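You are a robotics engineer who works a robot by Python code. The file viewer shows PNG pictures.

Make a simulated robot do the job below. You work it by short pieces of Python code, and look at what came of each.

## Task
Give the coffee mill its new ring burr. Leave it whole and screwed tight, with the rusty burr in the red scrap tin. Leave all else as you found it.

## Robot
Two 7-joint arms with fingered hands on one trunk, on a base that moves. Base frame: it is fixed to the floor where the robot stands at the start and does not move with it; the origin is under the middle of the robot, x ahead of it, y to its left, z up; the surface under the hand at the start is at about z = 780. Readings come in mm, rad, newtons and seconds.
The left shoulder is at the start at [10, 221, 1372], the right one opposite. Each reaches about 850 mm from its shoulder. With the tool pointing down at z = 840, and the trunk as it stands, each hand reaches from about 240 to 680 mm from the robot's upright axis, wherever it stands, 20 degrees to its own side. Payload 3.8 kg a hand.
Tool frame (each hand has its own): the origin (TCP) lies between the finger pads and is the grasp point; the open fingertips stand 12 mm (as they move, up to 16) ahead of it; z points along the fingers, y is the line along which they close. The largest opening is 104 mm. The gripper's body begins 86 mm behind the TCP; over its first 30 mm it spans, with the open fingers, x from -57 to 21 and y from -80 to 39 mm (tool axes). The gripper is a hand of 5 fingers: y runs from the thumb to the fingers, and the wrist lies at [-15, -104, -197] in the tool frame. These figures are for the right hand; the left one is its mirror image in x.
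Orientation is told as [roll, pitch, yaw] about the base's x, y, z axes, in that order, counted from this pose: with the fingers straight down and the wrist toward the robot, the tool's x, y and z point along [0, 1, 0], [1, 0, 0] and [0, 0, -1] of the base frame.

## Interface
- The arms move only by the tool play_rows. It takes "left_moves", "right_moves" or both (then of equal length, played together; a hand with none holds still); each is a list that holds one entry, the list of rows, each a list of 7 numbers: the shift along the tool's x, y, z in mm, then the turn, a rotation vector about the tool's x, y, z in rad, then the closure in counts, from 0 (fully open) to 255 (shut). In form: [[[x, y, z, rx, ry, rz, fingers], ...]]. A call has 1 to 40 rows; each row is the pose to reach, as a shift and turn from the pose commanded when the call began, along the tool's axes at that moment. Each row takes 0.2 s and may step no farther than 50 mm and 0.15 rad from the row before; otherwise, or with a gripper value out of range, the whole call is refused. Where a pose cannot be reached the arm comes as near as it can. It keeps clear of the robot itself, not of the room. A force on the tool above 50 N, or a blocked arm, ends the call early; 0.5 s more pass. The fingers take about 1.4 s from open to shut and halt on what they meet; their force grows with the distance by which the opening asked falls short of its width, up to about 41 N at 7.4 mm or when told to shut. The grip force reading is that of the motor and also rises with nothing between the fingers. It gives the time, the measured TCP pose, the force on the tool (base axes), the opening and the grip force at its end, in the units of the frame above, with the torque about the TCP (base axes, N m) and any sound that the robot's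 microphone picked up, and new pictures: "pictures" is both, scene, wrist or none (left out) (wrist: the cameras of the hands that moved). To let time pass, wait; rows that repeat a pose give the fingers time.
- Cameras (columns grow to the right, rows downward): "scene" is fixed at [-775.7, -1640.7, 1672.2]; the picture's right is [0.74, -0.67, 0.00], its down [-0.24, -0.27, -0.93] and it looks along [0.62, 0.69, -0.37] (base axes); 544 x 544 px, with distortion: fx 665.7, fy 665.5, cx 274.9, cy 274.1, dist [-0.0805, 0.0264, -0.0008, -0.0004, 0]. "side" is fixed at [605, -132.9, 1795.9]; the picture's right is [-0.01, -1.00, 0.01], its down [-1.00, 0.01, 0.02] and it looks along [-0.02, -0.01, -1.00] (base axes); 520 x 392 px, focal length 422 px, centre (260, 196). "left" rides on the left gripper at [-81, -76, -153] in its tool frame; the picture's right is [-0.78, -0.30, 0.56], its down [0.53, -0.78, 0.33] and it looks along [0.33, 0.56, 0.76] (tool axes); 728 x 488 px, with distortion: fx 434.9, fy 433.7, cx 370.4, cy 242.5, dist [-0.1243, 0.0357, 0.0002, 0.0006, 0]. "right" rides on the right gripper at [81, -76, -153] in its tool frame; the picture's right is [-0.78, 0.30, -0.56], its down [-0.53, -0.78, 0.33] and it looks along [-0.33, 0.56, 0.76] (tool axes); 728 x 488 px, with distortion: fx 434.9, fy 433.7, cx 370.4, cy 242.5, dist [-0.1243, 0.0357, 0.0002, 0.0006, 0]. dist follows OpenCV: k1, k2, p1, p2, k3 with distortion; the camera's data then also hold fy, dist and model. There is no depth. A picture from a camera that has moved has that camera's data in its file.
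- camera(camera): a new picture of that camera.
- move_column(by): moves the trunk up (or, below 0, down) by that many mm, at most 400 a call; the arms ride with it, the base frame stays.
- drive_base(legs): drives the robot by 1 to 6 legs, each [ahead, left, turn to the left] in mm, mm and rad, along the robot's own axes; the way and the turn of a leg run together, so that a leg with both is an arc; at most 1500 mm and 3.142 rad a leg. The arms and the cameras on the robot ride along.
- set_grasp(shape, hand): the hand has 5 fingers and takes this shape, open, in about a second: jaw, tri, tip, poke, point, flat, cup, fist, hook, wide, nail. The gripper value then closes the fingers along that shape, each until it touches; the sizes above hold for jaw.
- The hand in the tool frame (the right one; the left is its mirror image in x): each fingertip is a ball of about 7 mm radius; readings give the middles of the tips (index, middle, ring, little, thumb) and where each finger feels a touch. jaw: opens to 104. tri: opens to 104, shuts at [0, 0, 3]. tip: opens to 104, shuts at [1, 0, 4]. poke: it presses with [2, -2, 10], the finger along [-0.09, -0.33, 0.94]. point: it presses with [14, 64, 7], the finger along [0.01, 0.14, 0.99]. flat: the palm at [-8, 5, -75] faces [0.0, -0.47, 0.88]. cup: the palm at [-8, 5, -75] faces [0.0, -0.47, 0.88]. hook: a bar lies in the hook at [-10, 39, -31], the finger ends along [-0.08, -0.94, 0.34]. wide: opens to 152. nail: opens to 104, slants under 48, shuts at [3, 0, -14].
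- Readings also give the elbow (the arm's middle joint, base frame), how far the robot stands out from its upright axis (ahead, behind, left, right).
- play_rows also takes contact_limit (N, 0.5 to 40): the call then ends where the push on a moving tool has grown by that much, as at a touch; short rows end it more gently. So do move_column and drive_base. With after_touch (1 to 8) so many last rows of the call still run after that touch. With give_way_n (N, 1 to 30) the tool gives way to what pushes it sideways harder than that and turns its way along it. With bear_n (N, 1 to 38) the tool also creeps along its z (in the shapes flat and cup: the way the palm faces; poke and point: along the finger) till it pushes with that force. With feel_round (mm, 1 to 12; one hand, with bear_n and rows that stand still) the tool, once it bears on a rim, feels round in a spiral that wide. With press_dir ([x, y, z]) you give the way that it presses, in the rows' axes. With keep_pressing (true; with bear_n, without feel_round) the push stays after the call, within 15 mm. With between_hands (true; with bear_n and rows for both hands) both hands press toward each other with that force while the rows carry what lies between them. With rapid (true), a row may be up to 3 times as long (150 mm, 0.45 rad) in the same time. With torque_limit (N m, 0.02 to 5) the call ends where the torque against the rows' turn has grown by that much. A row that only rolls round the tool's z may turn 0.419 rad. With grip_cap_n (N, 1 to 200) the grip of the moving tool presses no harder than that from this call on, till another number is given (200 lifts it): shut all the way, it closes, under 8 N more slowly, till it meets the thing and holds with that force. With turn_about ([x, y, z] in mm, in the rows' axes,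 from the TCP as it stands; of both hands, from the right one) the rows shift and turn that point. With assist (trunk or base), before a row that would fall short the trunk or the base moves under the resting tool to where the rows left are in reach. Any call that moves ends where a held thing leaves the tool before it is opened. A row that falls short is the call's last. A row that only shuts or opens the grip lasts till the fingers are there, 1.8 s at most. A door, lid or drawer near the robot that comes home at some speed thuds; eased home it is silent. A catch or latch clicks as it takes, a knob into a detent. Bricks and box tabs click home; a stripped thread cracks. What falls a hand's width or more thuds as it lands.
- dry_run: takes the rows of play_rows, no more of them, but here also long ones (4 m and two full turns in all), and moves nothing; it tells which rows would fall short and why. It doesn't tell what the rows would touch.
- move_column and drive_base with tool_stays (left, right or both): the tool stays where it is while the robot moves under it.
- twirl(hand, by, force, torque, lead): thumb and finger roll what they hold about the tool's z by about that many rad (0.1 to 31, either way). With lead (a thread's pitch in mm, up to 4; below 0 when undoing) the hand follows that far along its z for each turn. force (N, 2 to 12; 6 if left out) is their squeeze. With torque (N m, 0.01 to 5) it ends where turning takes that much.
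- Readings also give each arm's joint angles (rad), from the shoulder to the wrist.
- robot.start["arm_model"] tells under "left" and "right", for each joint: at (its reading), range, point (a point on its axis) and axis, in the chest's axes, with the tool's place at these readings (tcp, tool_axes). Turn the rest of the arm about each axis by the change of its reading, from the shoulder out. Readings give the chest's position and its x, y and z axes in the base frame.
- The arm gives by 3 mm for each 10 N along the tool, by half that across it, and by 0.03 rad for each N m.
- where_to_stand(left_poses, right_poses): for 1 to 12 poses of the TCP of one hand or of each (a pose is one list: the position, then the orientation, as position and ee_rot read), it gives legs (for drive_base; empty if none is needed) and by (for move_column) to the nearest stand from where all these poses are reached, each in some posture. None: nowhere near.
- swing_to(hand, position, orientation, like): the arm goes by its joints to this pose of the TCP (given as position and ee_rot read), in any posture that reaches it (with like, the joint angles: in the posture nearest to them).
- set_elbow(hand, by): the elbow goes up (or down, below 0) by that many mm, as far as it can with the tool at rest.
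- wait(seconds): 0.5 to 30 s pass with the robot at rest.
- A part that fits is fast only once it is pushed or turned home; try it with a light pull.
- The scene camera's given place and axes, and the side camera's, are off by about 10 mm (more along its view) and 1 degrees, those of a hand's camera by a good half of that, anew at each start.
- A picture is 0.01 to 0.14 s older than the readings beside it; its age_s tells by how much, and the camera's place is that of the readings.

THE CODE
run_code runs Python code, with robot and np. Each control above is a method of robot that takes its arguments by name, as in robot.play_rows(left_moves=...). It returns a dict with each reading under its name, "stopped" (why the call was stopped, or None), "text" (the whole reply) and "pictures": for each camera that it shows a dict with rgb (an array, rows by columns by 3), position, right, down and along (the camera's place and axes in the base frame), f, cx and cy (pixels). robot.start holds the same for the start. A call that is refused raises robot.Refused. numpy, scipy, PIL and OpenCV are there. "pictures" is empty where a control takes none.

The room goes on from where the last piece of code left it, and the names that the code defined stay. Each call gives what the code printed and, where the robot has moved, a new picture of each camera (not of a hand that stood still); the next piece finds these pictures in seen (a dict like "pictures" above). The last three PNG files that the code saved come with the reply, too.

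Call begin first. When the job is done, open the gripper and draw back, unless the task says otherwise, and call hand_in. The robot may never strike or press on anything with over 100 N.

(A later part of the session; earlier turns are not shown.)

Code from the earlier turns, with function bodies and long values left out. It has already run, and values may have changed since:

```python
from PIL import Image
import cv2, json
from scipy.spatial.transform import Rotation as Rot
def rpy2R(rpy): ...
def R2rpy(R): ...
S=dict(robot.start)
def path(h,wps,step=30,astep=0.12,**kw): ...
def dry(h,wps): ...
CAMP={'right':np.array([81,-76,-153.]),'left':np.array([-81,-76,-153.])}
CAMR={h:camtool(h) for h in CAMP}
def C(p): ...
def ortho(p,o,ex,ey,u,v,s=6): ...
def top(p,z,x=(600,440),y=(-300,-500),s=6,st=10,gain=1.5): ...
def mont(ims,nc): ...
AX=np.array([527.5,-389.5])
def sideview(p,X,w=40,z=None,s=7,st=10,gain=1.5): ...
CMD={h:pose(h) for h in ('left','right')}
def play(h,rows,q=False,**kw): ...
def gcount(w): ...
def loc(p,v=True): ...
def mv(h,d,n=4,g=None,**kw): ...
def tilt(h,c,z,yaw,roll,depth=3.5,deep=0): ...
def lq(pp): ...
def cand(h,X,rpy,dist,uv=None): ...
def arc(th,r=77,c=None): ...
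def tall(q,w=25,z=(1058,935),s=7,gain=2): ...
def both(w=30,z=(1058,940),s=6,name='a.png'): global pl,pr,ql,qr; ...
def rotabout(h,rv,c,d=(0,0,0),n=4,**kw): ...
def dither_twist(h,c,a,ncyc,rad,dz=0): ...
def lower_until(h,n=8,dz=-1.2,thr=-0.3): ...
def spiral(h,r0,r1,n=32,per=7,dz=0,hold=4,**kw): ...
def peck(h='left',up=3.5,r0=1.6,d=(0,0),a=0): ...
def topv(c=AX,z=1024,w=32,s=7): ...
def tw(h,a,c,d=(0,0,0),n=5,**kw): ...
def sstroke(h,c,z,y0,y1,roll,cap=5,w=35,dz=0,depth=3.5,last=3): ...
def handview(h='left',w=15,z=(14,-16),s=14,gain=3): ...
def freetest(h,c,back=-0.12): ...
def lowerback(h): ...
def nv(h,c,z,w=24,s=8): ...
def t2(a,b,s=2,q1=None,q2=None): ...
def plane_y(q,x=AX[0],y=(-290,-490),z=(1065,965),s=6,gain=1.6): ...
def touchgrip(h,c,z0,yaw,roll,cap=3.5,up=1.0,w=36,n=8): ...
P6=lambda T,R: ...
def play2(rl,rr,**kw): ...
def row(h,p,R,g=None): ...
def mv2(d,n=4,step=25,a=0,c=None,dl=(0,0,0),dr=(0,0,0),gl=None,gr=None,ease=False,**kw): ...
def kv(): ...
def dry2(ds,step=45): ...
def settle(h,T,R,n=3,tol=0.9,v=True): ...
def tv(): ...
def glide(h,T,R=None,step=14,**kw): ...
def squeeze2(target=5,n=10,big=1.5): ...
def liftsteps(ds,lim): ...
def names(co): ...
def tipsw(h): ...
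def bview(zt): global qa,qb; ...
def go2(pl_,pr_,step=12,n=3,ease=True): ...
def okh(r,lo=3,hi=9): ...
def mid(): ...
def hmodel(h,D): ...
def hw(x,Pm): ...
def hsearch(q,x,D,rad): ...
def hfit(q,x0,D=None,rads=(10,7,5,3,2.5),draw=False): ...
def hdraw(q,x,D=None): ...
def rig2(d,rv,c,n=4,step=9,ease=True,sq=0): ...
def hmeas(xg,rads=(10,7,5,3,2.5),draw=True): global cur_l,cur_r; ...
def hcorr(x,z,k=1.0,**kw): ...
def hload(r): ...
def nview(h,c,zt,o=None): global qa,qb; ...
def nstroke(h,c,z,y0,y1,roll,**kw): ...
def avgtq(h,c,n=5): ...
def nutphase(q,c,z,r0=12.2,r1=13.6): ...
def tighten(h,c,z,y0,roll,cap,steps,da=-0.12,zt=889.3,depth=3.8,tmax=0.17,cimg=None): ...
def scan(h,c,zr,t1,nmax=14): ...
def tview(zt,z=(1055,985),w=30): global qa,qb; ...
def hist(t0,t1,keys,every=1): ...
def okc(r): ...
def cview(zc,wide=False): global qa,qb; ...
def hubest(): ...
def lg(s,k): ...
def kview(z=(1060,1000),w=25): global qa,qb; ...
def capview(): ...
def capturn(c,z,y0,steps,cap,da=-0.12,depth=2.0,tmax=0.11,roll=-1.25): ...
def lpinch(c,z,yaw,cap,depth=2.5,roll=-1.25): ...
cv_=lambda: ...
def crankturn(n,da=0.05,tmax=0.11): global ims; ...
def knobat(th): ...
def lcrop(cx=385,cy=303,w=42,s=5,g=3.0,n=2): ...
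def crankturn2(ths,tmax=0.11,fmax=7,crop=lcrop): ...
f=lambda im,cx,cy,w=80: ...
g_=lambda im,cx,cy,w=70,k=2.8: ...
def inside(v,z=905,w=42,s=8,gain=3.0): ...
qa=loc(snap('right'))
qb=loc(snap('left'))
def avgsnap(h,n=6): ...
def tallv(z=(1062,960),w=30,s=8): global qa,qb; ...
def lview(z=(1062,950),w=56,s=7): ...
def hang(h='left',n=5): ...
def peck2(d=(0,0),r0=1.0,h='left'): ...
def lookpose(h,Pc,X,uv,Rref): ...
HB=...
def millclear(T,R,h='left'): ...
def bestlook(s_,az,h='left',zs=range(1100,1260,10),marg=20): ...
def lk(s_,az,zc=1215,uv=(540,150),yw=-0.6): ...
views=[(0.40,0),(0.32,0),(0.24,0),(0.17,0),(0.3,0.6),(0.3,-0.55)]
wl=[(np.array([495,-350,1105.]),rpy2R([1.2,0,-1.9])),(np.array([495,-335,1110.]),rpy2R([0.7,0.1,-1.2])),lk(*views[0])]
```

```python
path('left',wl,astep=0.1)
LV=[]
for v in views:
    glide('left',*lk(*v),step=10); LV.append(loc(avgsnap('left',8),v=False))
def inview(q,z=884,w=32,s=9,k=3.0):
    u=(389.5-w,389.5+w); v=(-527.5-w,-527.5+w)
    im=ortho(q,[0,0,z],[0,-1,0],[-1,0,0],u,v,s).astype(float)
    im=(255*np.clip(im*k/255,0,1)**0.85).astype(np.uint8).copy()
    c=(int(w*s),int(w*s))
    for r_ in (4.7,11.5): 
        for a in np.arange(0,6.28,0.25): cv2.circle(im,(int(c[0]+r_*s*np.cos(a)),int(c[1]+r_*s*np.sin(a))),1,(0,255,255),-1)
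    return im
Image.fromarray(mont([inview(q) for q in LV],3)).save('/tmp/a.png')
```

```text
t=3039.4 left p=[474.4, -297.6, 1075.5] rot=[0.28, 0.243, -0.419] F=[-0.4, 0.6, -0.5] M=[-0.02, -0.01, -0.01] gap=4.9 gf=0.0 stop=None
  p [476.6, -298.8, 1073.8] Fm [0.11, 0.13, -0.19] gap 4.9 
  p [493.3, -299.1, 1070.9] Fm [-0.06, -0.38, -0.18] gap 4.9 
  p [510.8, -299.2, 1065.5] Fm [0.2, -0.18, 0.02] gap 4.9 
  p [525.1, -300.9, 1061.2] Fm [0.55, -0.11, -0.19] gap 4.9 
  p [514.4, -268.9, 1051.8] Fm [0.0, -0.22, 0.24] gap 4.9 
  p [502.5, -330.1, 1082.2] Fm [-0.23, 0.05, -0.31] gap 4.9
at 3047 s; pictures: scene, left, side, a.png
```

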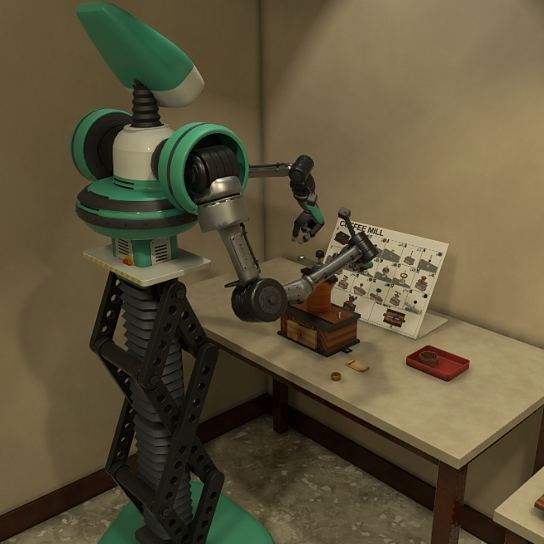

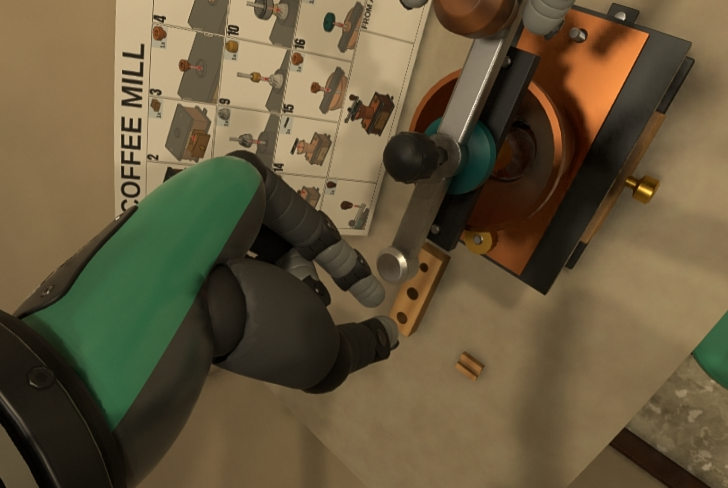

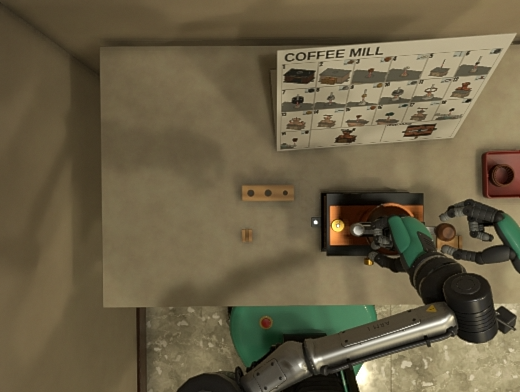

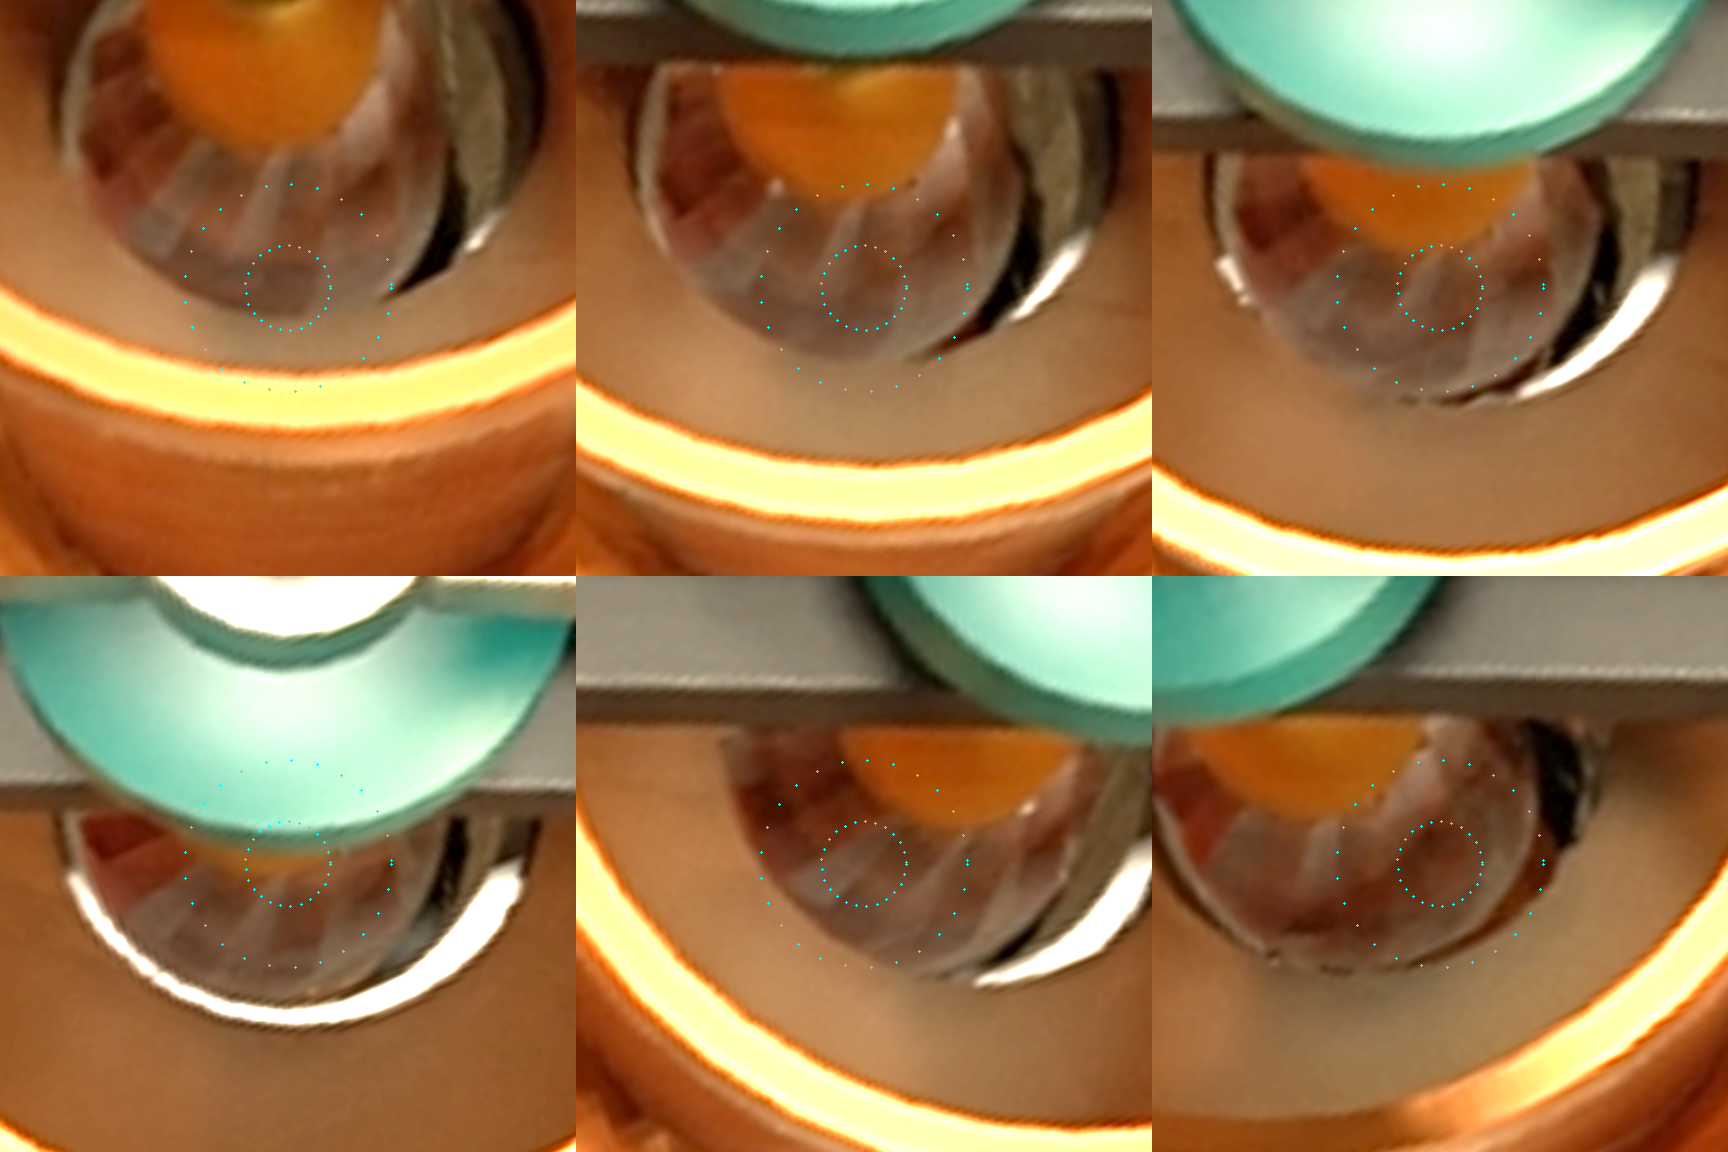

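```python
def inv2(q,z,w=30,s=10,k=3.0,circ=()):
    u=(389.5-w,389.5+w); v=(-527.5-w,-527.5+w)
    im=ortho(q,[0,0,z],[0,-1,0],[-1,0,0],u,v,s).astype(float)
    im=(255*np.clip(im*k/255,0,1)**0.85).astype(np.uint8).copy()
    pc=np.array(q['position'])
    for (cx,cy,cz,r_,col_) in circ:
        for a in np.arange(0,6.28,0.12):
            P_=np.array([cx+r_*np.cos(a),cy+r_*np.sin(a),cz]); P_=pc+(P_-pc)*(z-pc[2])/(cz-pc[2])
            cv2.circle(im,(int((-P_[1]-u[0])*s),int((-P_[0]-v[0])*s)),1,col_,-1)
    for t in range(-25,26,5):
        cv2.line(im,(int((w+t)*s),0),(int((w+t)*s),8 if t else 25),(255,255,0),1); cv2.line(im,(0,int((w+t)*s)),(8 if t else 25,int((w+t)*s)),(255,255,0),1)
    return im
circ=[(527.5,-389.5,915,21,(0,255,255))]
Image.fromarray(mont([inv2(q,915,circ=circ) for q in LV],3)).save('/tmp/a.png')
print([np.round(q['position']) for q in LV])
```

```text
[array([ 380., -388., 1220.]), array([ 407., -389., 1223.]), array([ 435., -388., 1223.]), array([ 458., -388., 1223.]), array([ 433., -326., 1221.]), array([ 430., -447., 1222.])]
at 3047 s; pictures: a.png
```

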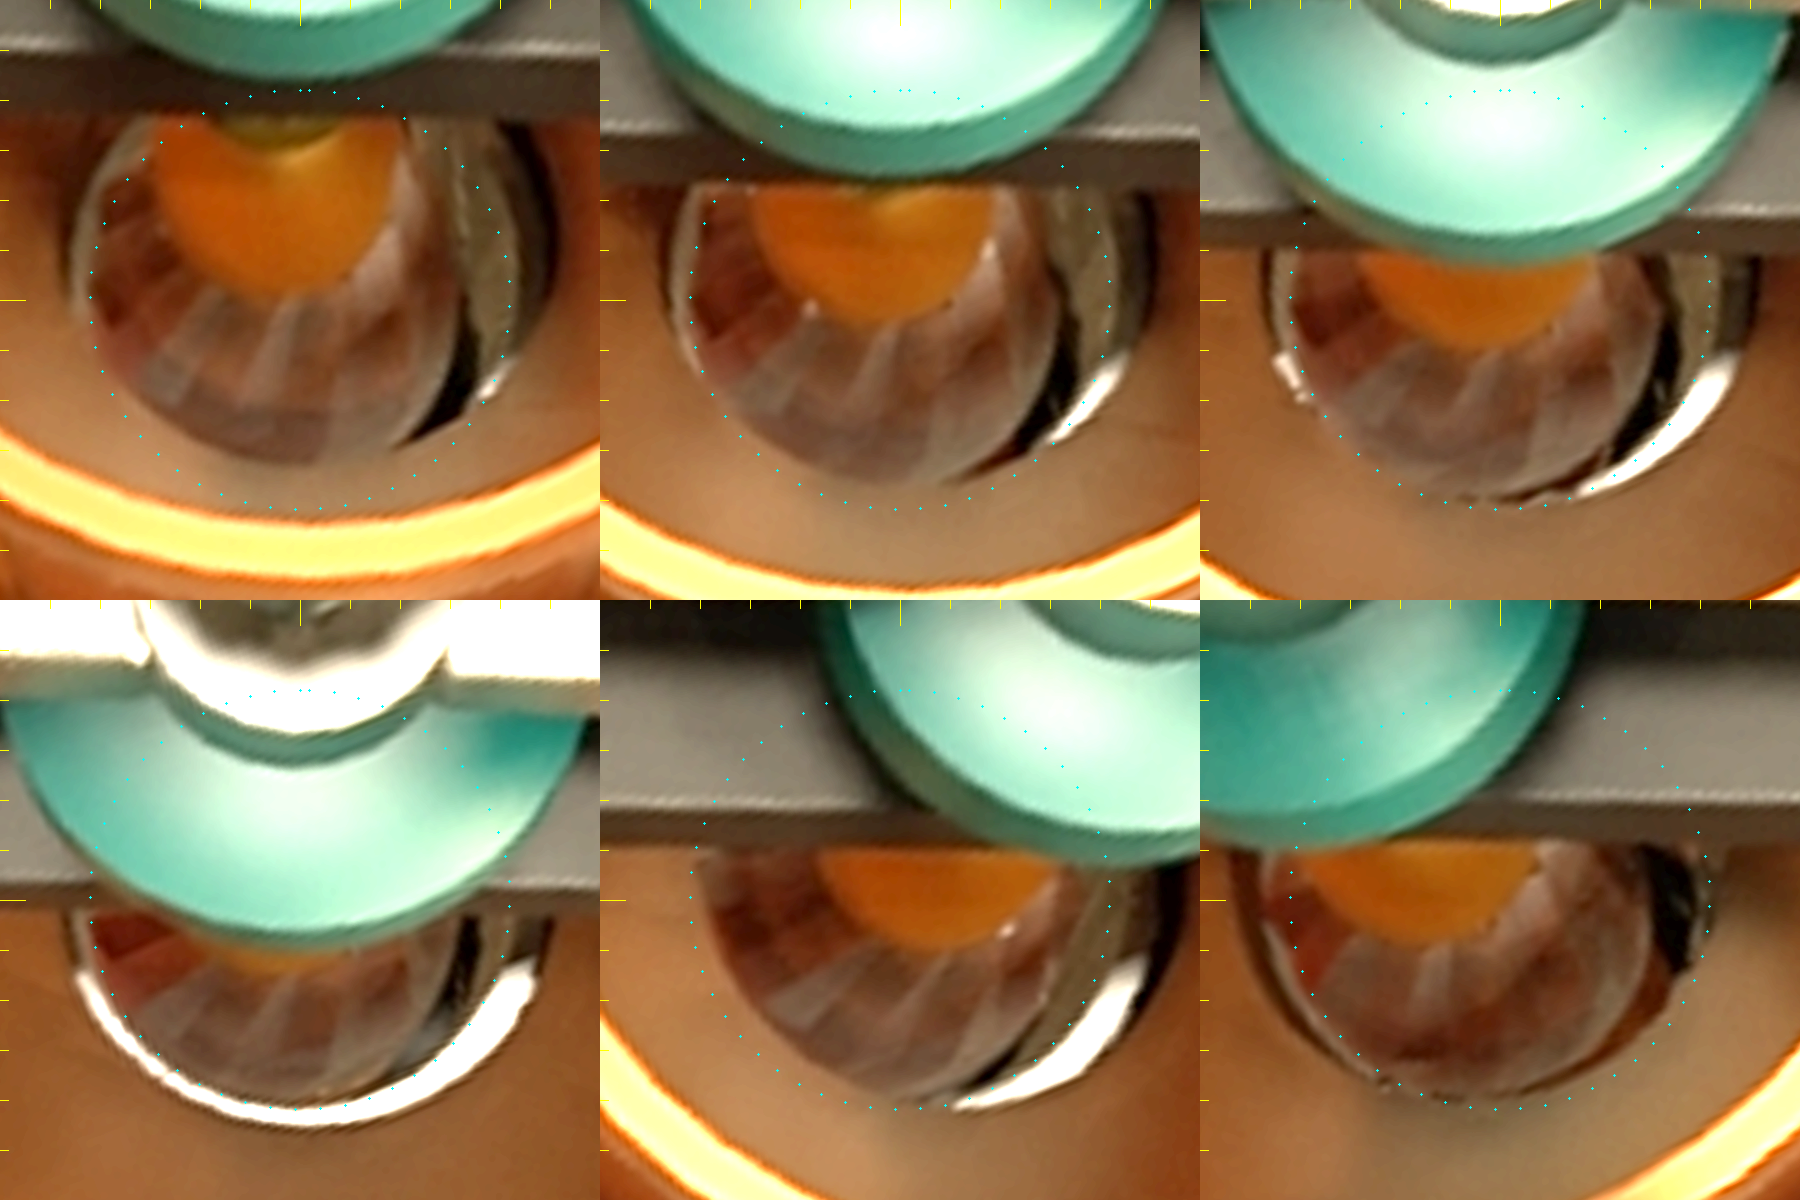

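```python
play('right',[[0,0,0,0,0,0,gcount(48)]]*2,q=True)
glide('right',CMD['right'][0]+[0,-25,45],step=8)
play('right',[[0,0,0,0,0,0,gcount(6)]]*5,q=True)
def lkr(s_,az,zc,uv,yw):
    rr=8+s_*(zc-884); Pc=[527.5-rr*np.cos(az),-389.5+rr*np.sin(az),zc]
    return lookpose('right',Pc,[520,-389.5,915],uv,rpy2R([0,0,yw]))
for zc in (1215,1235,1255):
    for uv in ((200,150),(160,120),(240,90)):
        for yw in (0.3,0.6):
            T,R=lkr(0.25,-0.2,zc,uv,yw); print(zc,uv,yw,T.round(),R2rpy(R).round(2),'%.0f'%millclear(T,R,'right'))
dry('left',[(np.array([495,-335,1110.]),rpy2R([0.7,0.1,-1.2])),(np.array([500,-345,1105.]),rpy2R([1.2,0,-2.0])),tilt('left',[527,-389],1080,-2.85,-1.25,30),tilt('left',[527,-389],1043,-2.85,-1.25,3),tilt('left',[527,-389],1032,-2.85,-1.25,3)])
```

```text
p [525.5, -492.7, 1088.6] Fm [0.27, -0.27, -0.35] gap 47.0 
1215 (200, 150) 0.3 [ 489. -494. 1055.] [-0.1   0.31  0.25] 4
1215 (200, 150) 0.6 [ 514. -488. 1062.] [-0.18  0.33  0.49] 0
1215 (160, 120) 0.3 [ 492. -508. 1064.] [-0.2   0.31  0.21] 11
1215 (160, 120) 0.6 [ 520. -501. 1072.] [-0.28  0.32  0.45] 6
1215 (240, 90) 0.3 [ 465. -502. 1053.] [-0.11  0.46  0.24] 9
1215 (240, 90) 0.6 [ 492. -502. 1060.] [-0.19  0.47  0.46] 2
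1235 (200, 150) 0.3 [ 484. -495. 1075.] [-0.1   0.32  0.25] 19
1235 (200, 150) 0.6 [ 509. -489. 1082.] [-0.18  0.33  0.49] 8
1235 (160, 120) 0.3 [ 487. -509. 1084.] [-0.2   0.31  0.21] 28
1235 (160, 120) 0.6 [ 515. -502. 1092.] [-0.28  0.32  0.45] 20
1235 (240, 90) 0.3 [ 460. -503. 1073.] [-0.11  0.47  0.24] 22
1235 (240, 90) 0.6 [ 487. -503. 1080.] [-0.19  0.48  0.46] 21
1255 (200, 150) 0.3 [ 479. -496. 1095.] [-0.1   0.32  0.25] 33
1255 (200, 150) 0.6 [ 504. -490. 1102.] [-0.18  0.33  0.49] 28
1255 (160, 120) 0.3 [ 482. -510. 1104.] [-0.2   0.32  0.21] 43
1255 (160, 120) 0.6 [ 510. -503. 1112.] [-0.28  0.32  0.45] 39
1255 (240, 90) 0.3 [ 455. -504. 1093.] [-0.11  0.47  0.24] 41
1255 (240, 90) 0.6 [ 482. -504. 1100.] [-0.19  0.48  0.46] 40
every row is in reach
left fingertips at the last pose, as now bent (base frame): [[518.0, -393.0, 1031.0], [518.0, -344.0, 1056.0], [521.0, -342.0, 1074.0], [521.0, -339.0, 1086.0], [538.0, -386.0, 1032.0]]
at 3052 s; pictures: scene, right, side
```

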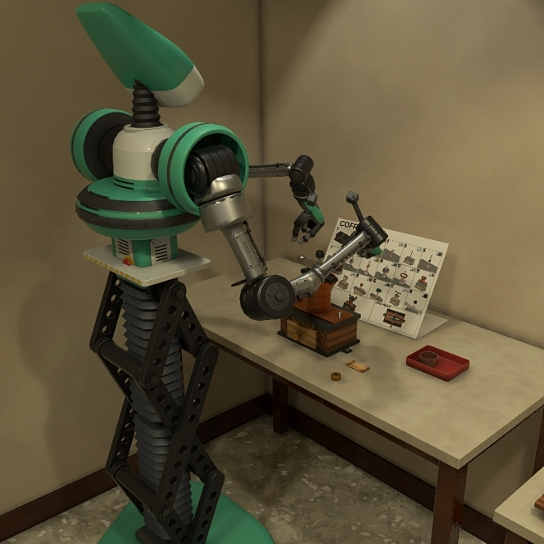

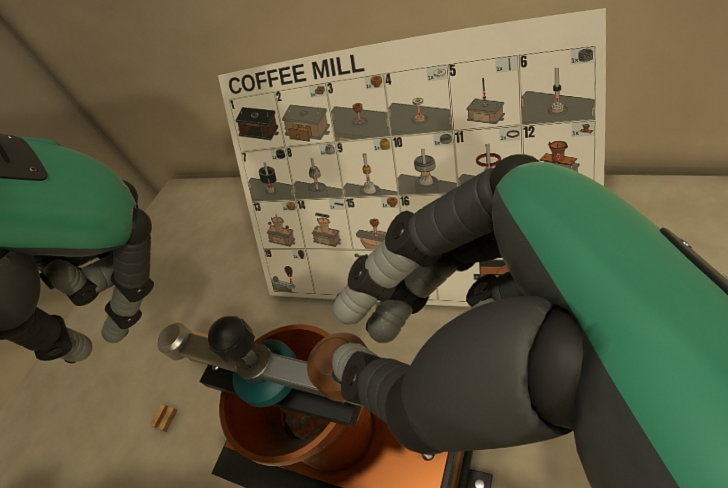

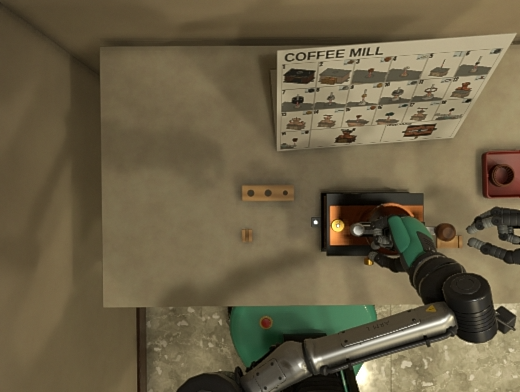

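```python
wl=[(np.array([495,-325,1110.]),rpy2R([0.7,0.1,-1.2])),(np.array([500,-340,1105.]),rpy2R([1.2,0,-2.0])),tilt('left',[527,-389],1075,-2.8,-1.25,35)]
path('left',wl,astep=0.1); play('left',[[0,0,0,0,0,0,gcount(38)]]*4,q=True)
glide('left',*tilt('left',[527,-389],1044,-2.8,-1.25,28),step=6); print(S['left_joint angles'],S['left_elbow'])
TO,RO2=lkr(0.27,-0.2,1235,(160,120),0.3)
path('right',[(TO+[10,-10,25],rpy2R([0.3,0.1,0.1])),(TO+[0,0,15],RO2)],astep=0.1); glide('right',TO,RO2,step=6); print(S['right_joint angles'],S['right_elbow'])
def obs2(n=5,cone=None):
    global qa,qb
    qa=loc(avgsnap('right',n),v=False); qb=loc(avgsnap('left',2),v=False)
    a=inv2(qa,920,circ=[(527.5,-389.5,920,21,(0,255,255)),(527.5,-389.5,942,11,(0,255,0))],s=11)
    b=sideview(qb,[527.5,-389.5,1000],30,z=(1062,1002),s=11,st=5,gain=2.4)
    c=top(qa,1050,(557.5,497.5),(-359.5,-419.5),11,st=5,gain=2.4)
    return np.hstack([a,b,c])
Image.fromarray(obs2()).save('/tmp/a.png')
```

```text
t=3058.4 left p=[515.1, -357.8, 1086.3] rot=[1.251, 0.0, -2.804] F=[-0.2, 0.1, -0.3] M=[0.02, -0.02, -0.04] gap=4.8 gf=0.1 stop=None
  p [517.7, -363.1, 1051.4] Fm [-0.1, -0.36, -0.04] gap 38.8 
[1.285, 0.421, -1.878, 1.108, -0.099, 1.087, -0.232] [325.0, 18.3, 1287.8]
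t=3064.8 right p=[483.7, -510.5, 1100.6] rot=[-0.196, 0.293, 0.209] F=[-0.1, -0.1, 0.5] M=[-0.02, 0.03, 0.01] gap=7.3 gf=0.1 stop=None
  p [481.4, -510.4, 1084.7] Fm [0.6, 0.39, -0.72] gap 7.3 
[0.524, 0.691, -0.545, 2.018, 0.604, -1.763, 0.375] [201.9, -697.1, 1185.9]
few 0
at 3066 s; pictures: scene, right, left, side, a.png
```

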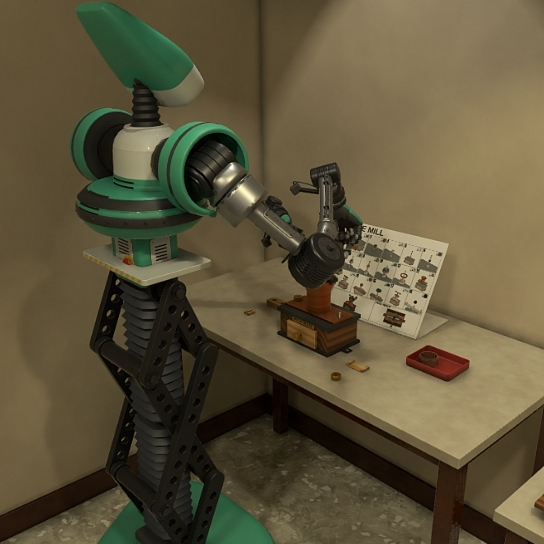

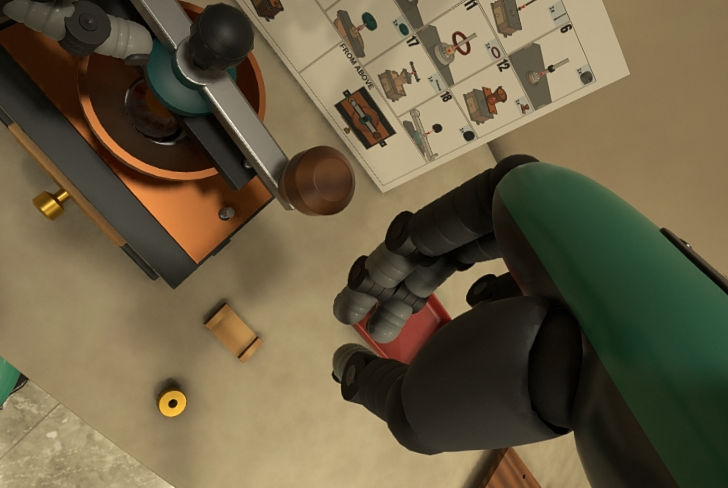

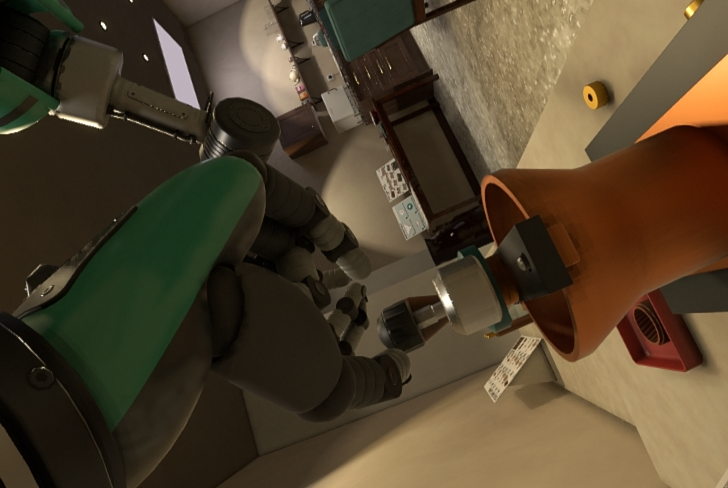

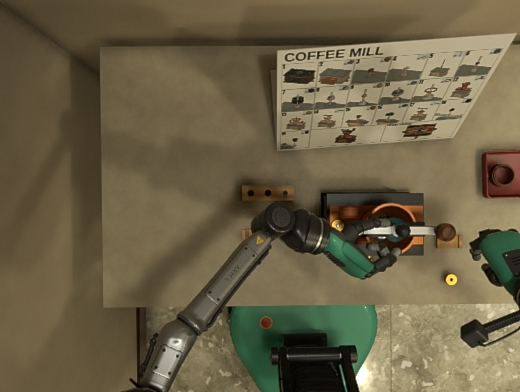

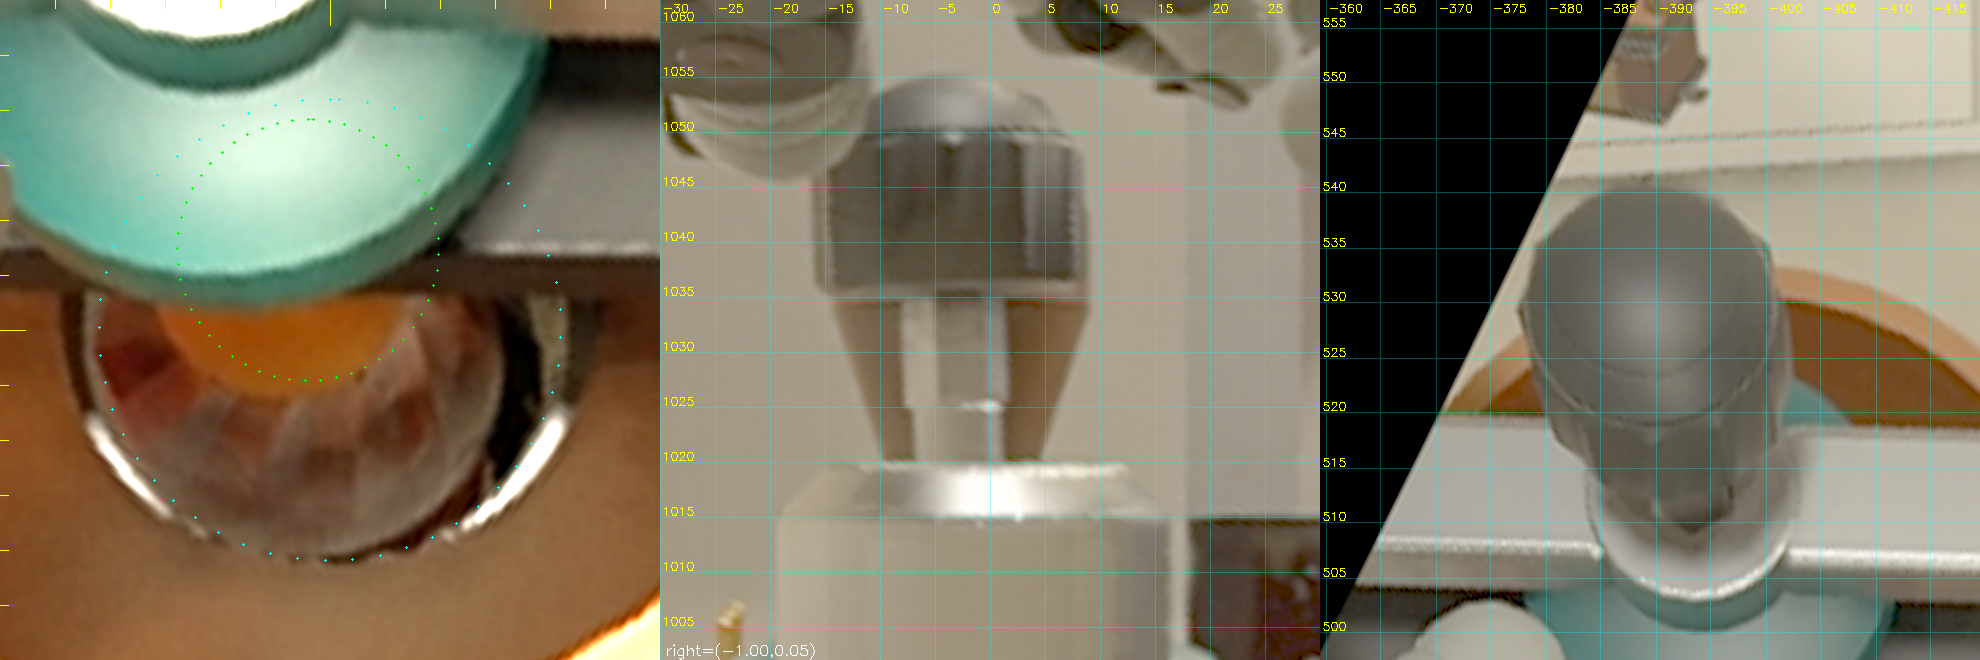

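```python
glide('left',*tilt('left',[530.3,-389.8],1043,-2.8,-1.25,12),step=5)
lpinch([530.5,-390.0],1042.5,-2.8,4,depth=3.0)
print(tipsw('left')[[0,4]].round(1))
Image.fromarray(obs2(3)).save('/tmp/a.png')
```

```text
p [527.2, -379.4, 1047.1] Fm [0.34, -0.03, -0.31] gap 38.8 
t=3070.7 left p=[530.6, -386.8, 1043.9] rot=[1.25, 0.001, -2.802] F=[-0.5, 0.8, 0.1] M=[0.01, 0.04, 0.0] gap=35.0 gf=0.1 stop=None
[[ 508.2 -398.8 1042.8]
 [ 554.8 -381.6 1042.9]]
few 0
at 3071 s; pictures: scene, left, side, a.png
```

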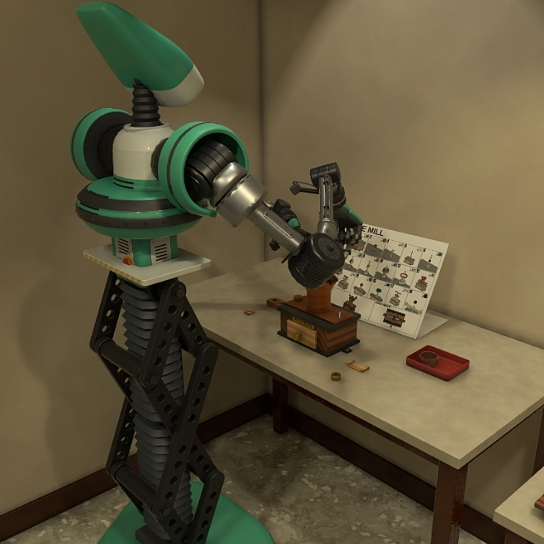

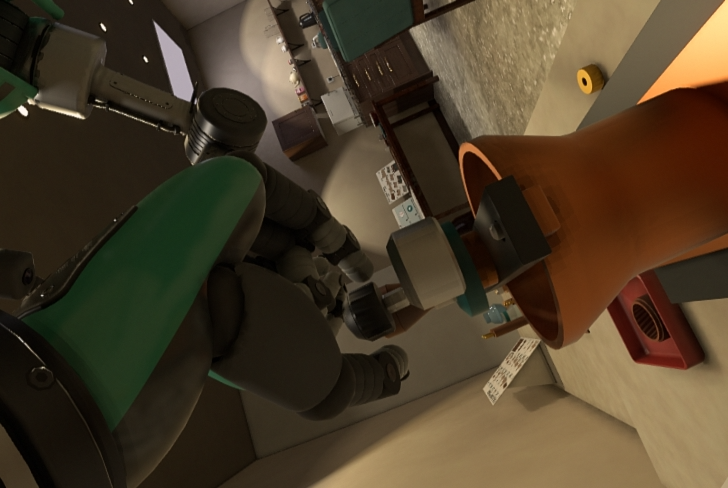

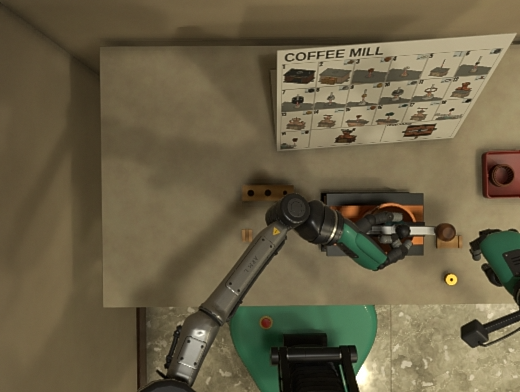

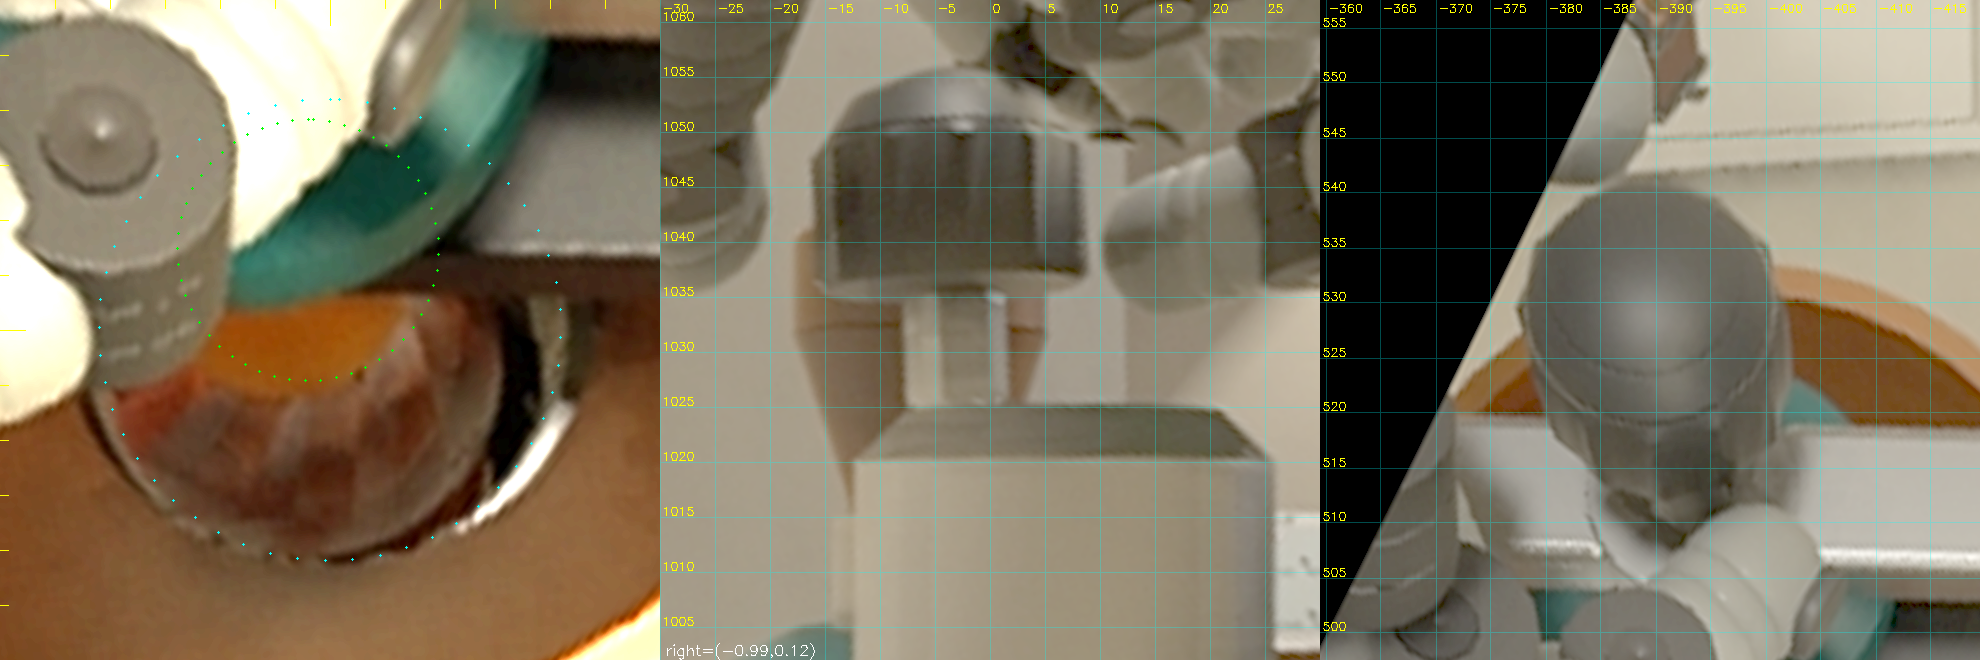

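```python
mv('left',[0.2,-0.5,0])
r=mv('left',[0,0,0],g=255,grip_cap_n=4.5,n=5); print(r.get('left_touch'))
for i in range(6):
    r=mv('left',[0,0,0.6],n=5)
    if r['left_mean force'][2]<-1.9: break
print(r.get('left_touch'))
def obs2(n=4):
    global qa,qb
    qa=loc(avgsnap('right',n),v=False); qb=C(avgsnap('left',2))
    a=inv2(qa,920,circ=[(527.5,-389.5,920,21,(0,255,255)),(527.5,-389.5,942,11,(0,255,0))],s=11)
    b=sideview(qb,[527.5,-389.5,1000],30,z=(1062,1002),s=11,st=5,gain=2.4)
    c=top(qa,1050,(557.5,497.5),(-359.5,-419.5),11,st=5,gain=2.4)
    return np.hstack([a,b,c])
Image.fromarray(obs2()).save('/tmp/a.png')
```

```text
d [ 0.2 -0.5  0. ] p [530.5, -387.1, 1044.0] Fm [0.0, 0.59, 0.37] M [-0.03, -0.01, 0.02] gap 35.0 0.1 
  d [0 0 0] p [530.6, -387.3, 1044.4] Fm [-0.6, -0.34, -0.12] M [0.03, 0.02, -0.01] gap 21.0 4.1 
[[-0.3, 12.5, 3.9], None, None, None, [0.0, -12.7, 1.7]]
  d [0.  0.  0.6] p [530.7, -387.4, 1044.8] Fm [-0.79, -0.55, 0.04] M [0.0, -0.02, 0.03] gap 21.1 4.5 
  d [0.  0.  0.6] p [529.9, -387.1, 1044.5] Fm [-0.71, -0.26, -0.63] M [-0.01, -0.02, 0.03] gap 21.1 4.7 
  d [0.  0.  0.6] p [530.7, -388.0, 1046.0] Fm [-0.64, 0.07, -1.47] M [-0.06, 0.0, 0.0] gap 20.0 5.3 
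  d [0.  0.  0.6] p [530.5, -388.2, 1047.4] Fm [-0.35, -0.21, -2.31] M [-0.03, 0.03, 0.0] gap 20.0 5.2 
[[0.4, 11.1, 3.5], None, None, None, [0.6, -12.6, 1.9]]
at 3078 s; pictures: scene, left, side, a.png
```

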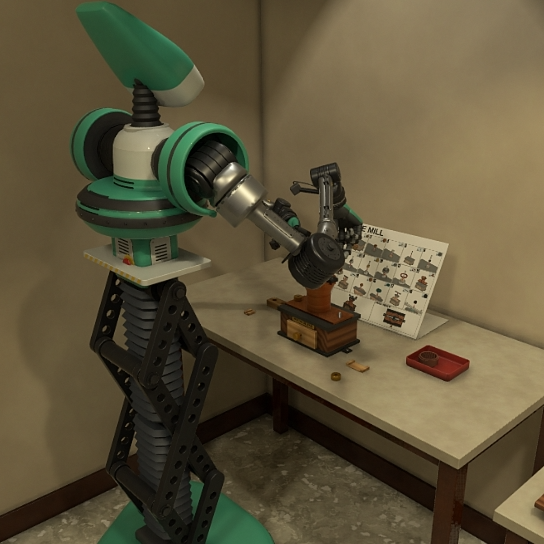

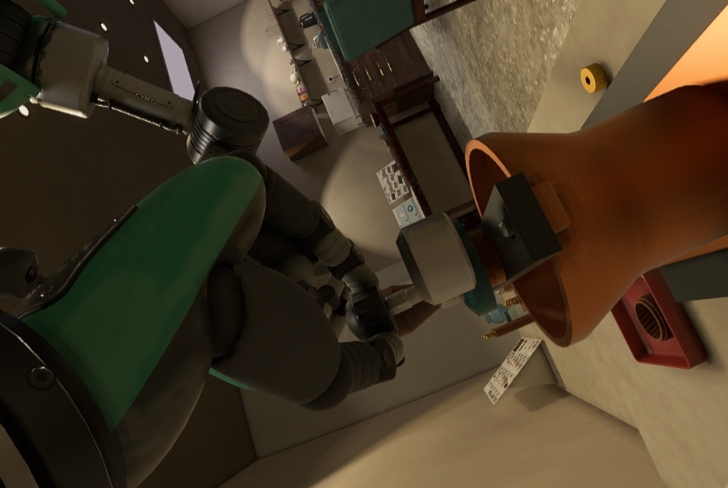

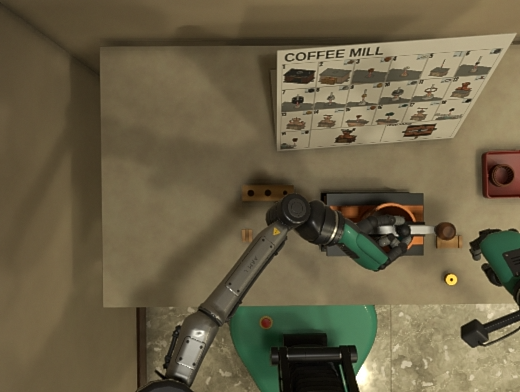

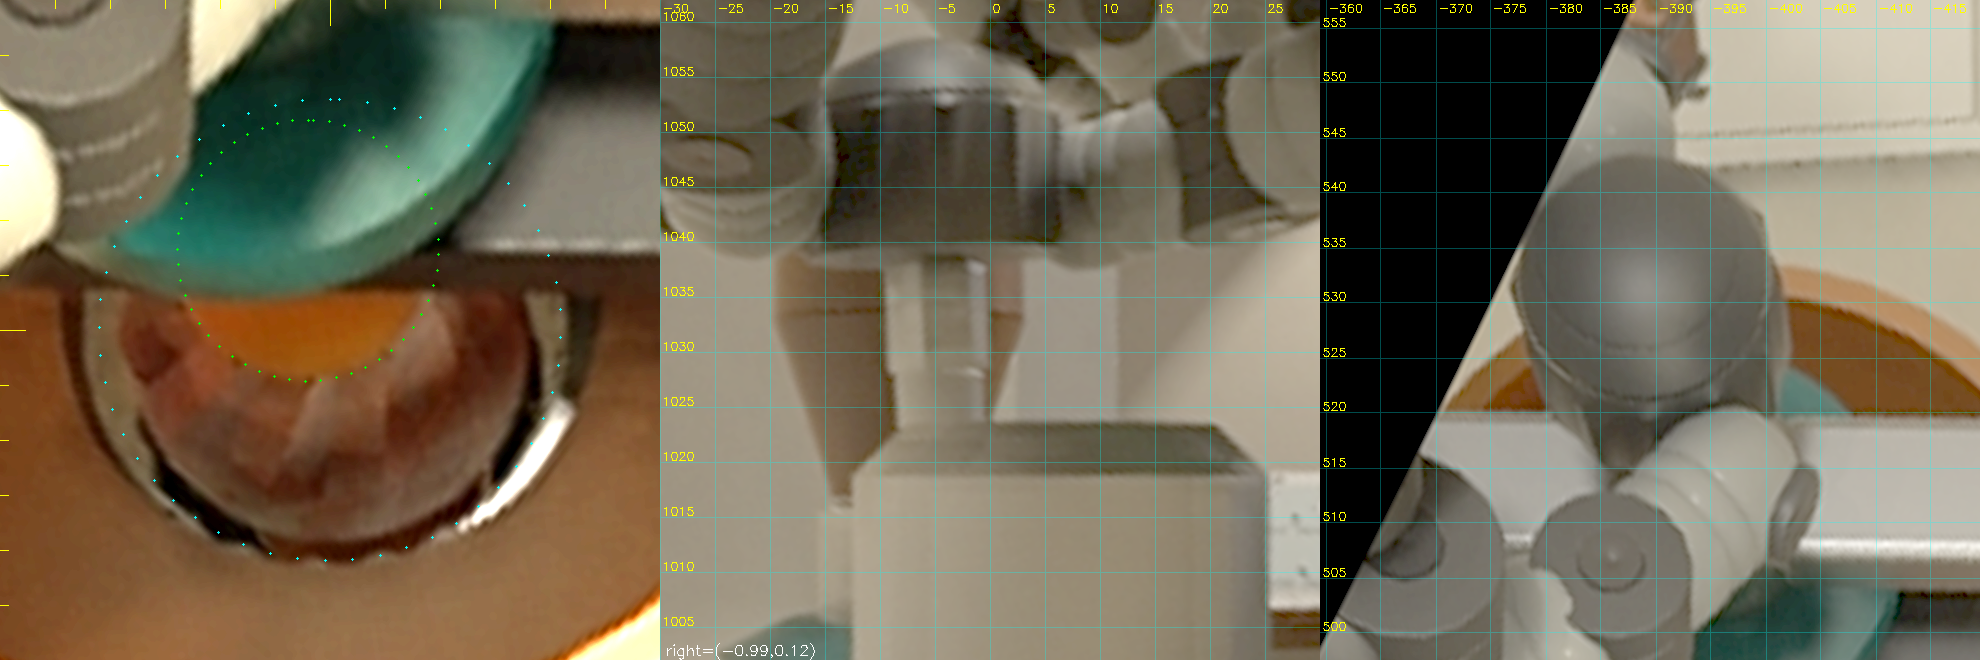

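```python
for i in range(2):
    r=rotabout('left',[0,-0.016,0],[527,-389.5,945],d=[0.2,0,-0.3],n=5)
print(r.get('left_touch'))
Image.fromarray(obs2()).save('/tmp/a.png')
```

```text
p [528.4, -388.3, 1048.1] [1.256, 0.016, -2.799] Fm [-0.32, -0.09, -2.3] gap 20.0 
  p [526.8, -387.5, 1046.0] [1.26, 0.029, -2.8] Fm [0.03, 0.03, -2.53] gap 19.9 
[[-0.4, 11.3, 4.1], None, None, None, [-0.1, -13.8, 2.2]]
at 3081 s; pictures: scene, side, a.png
```

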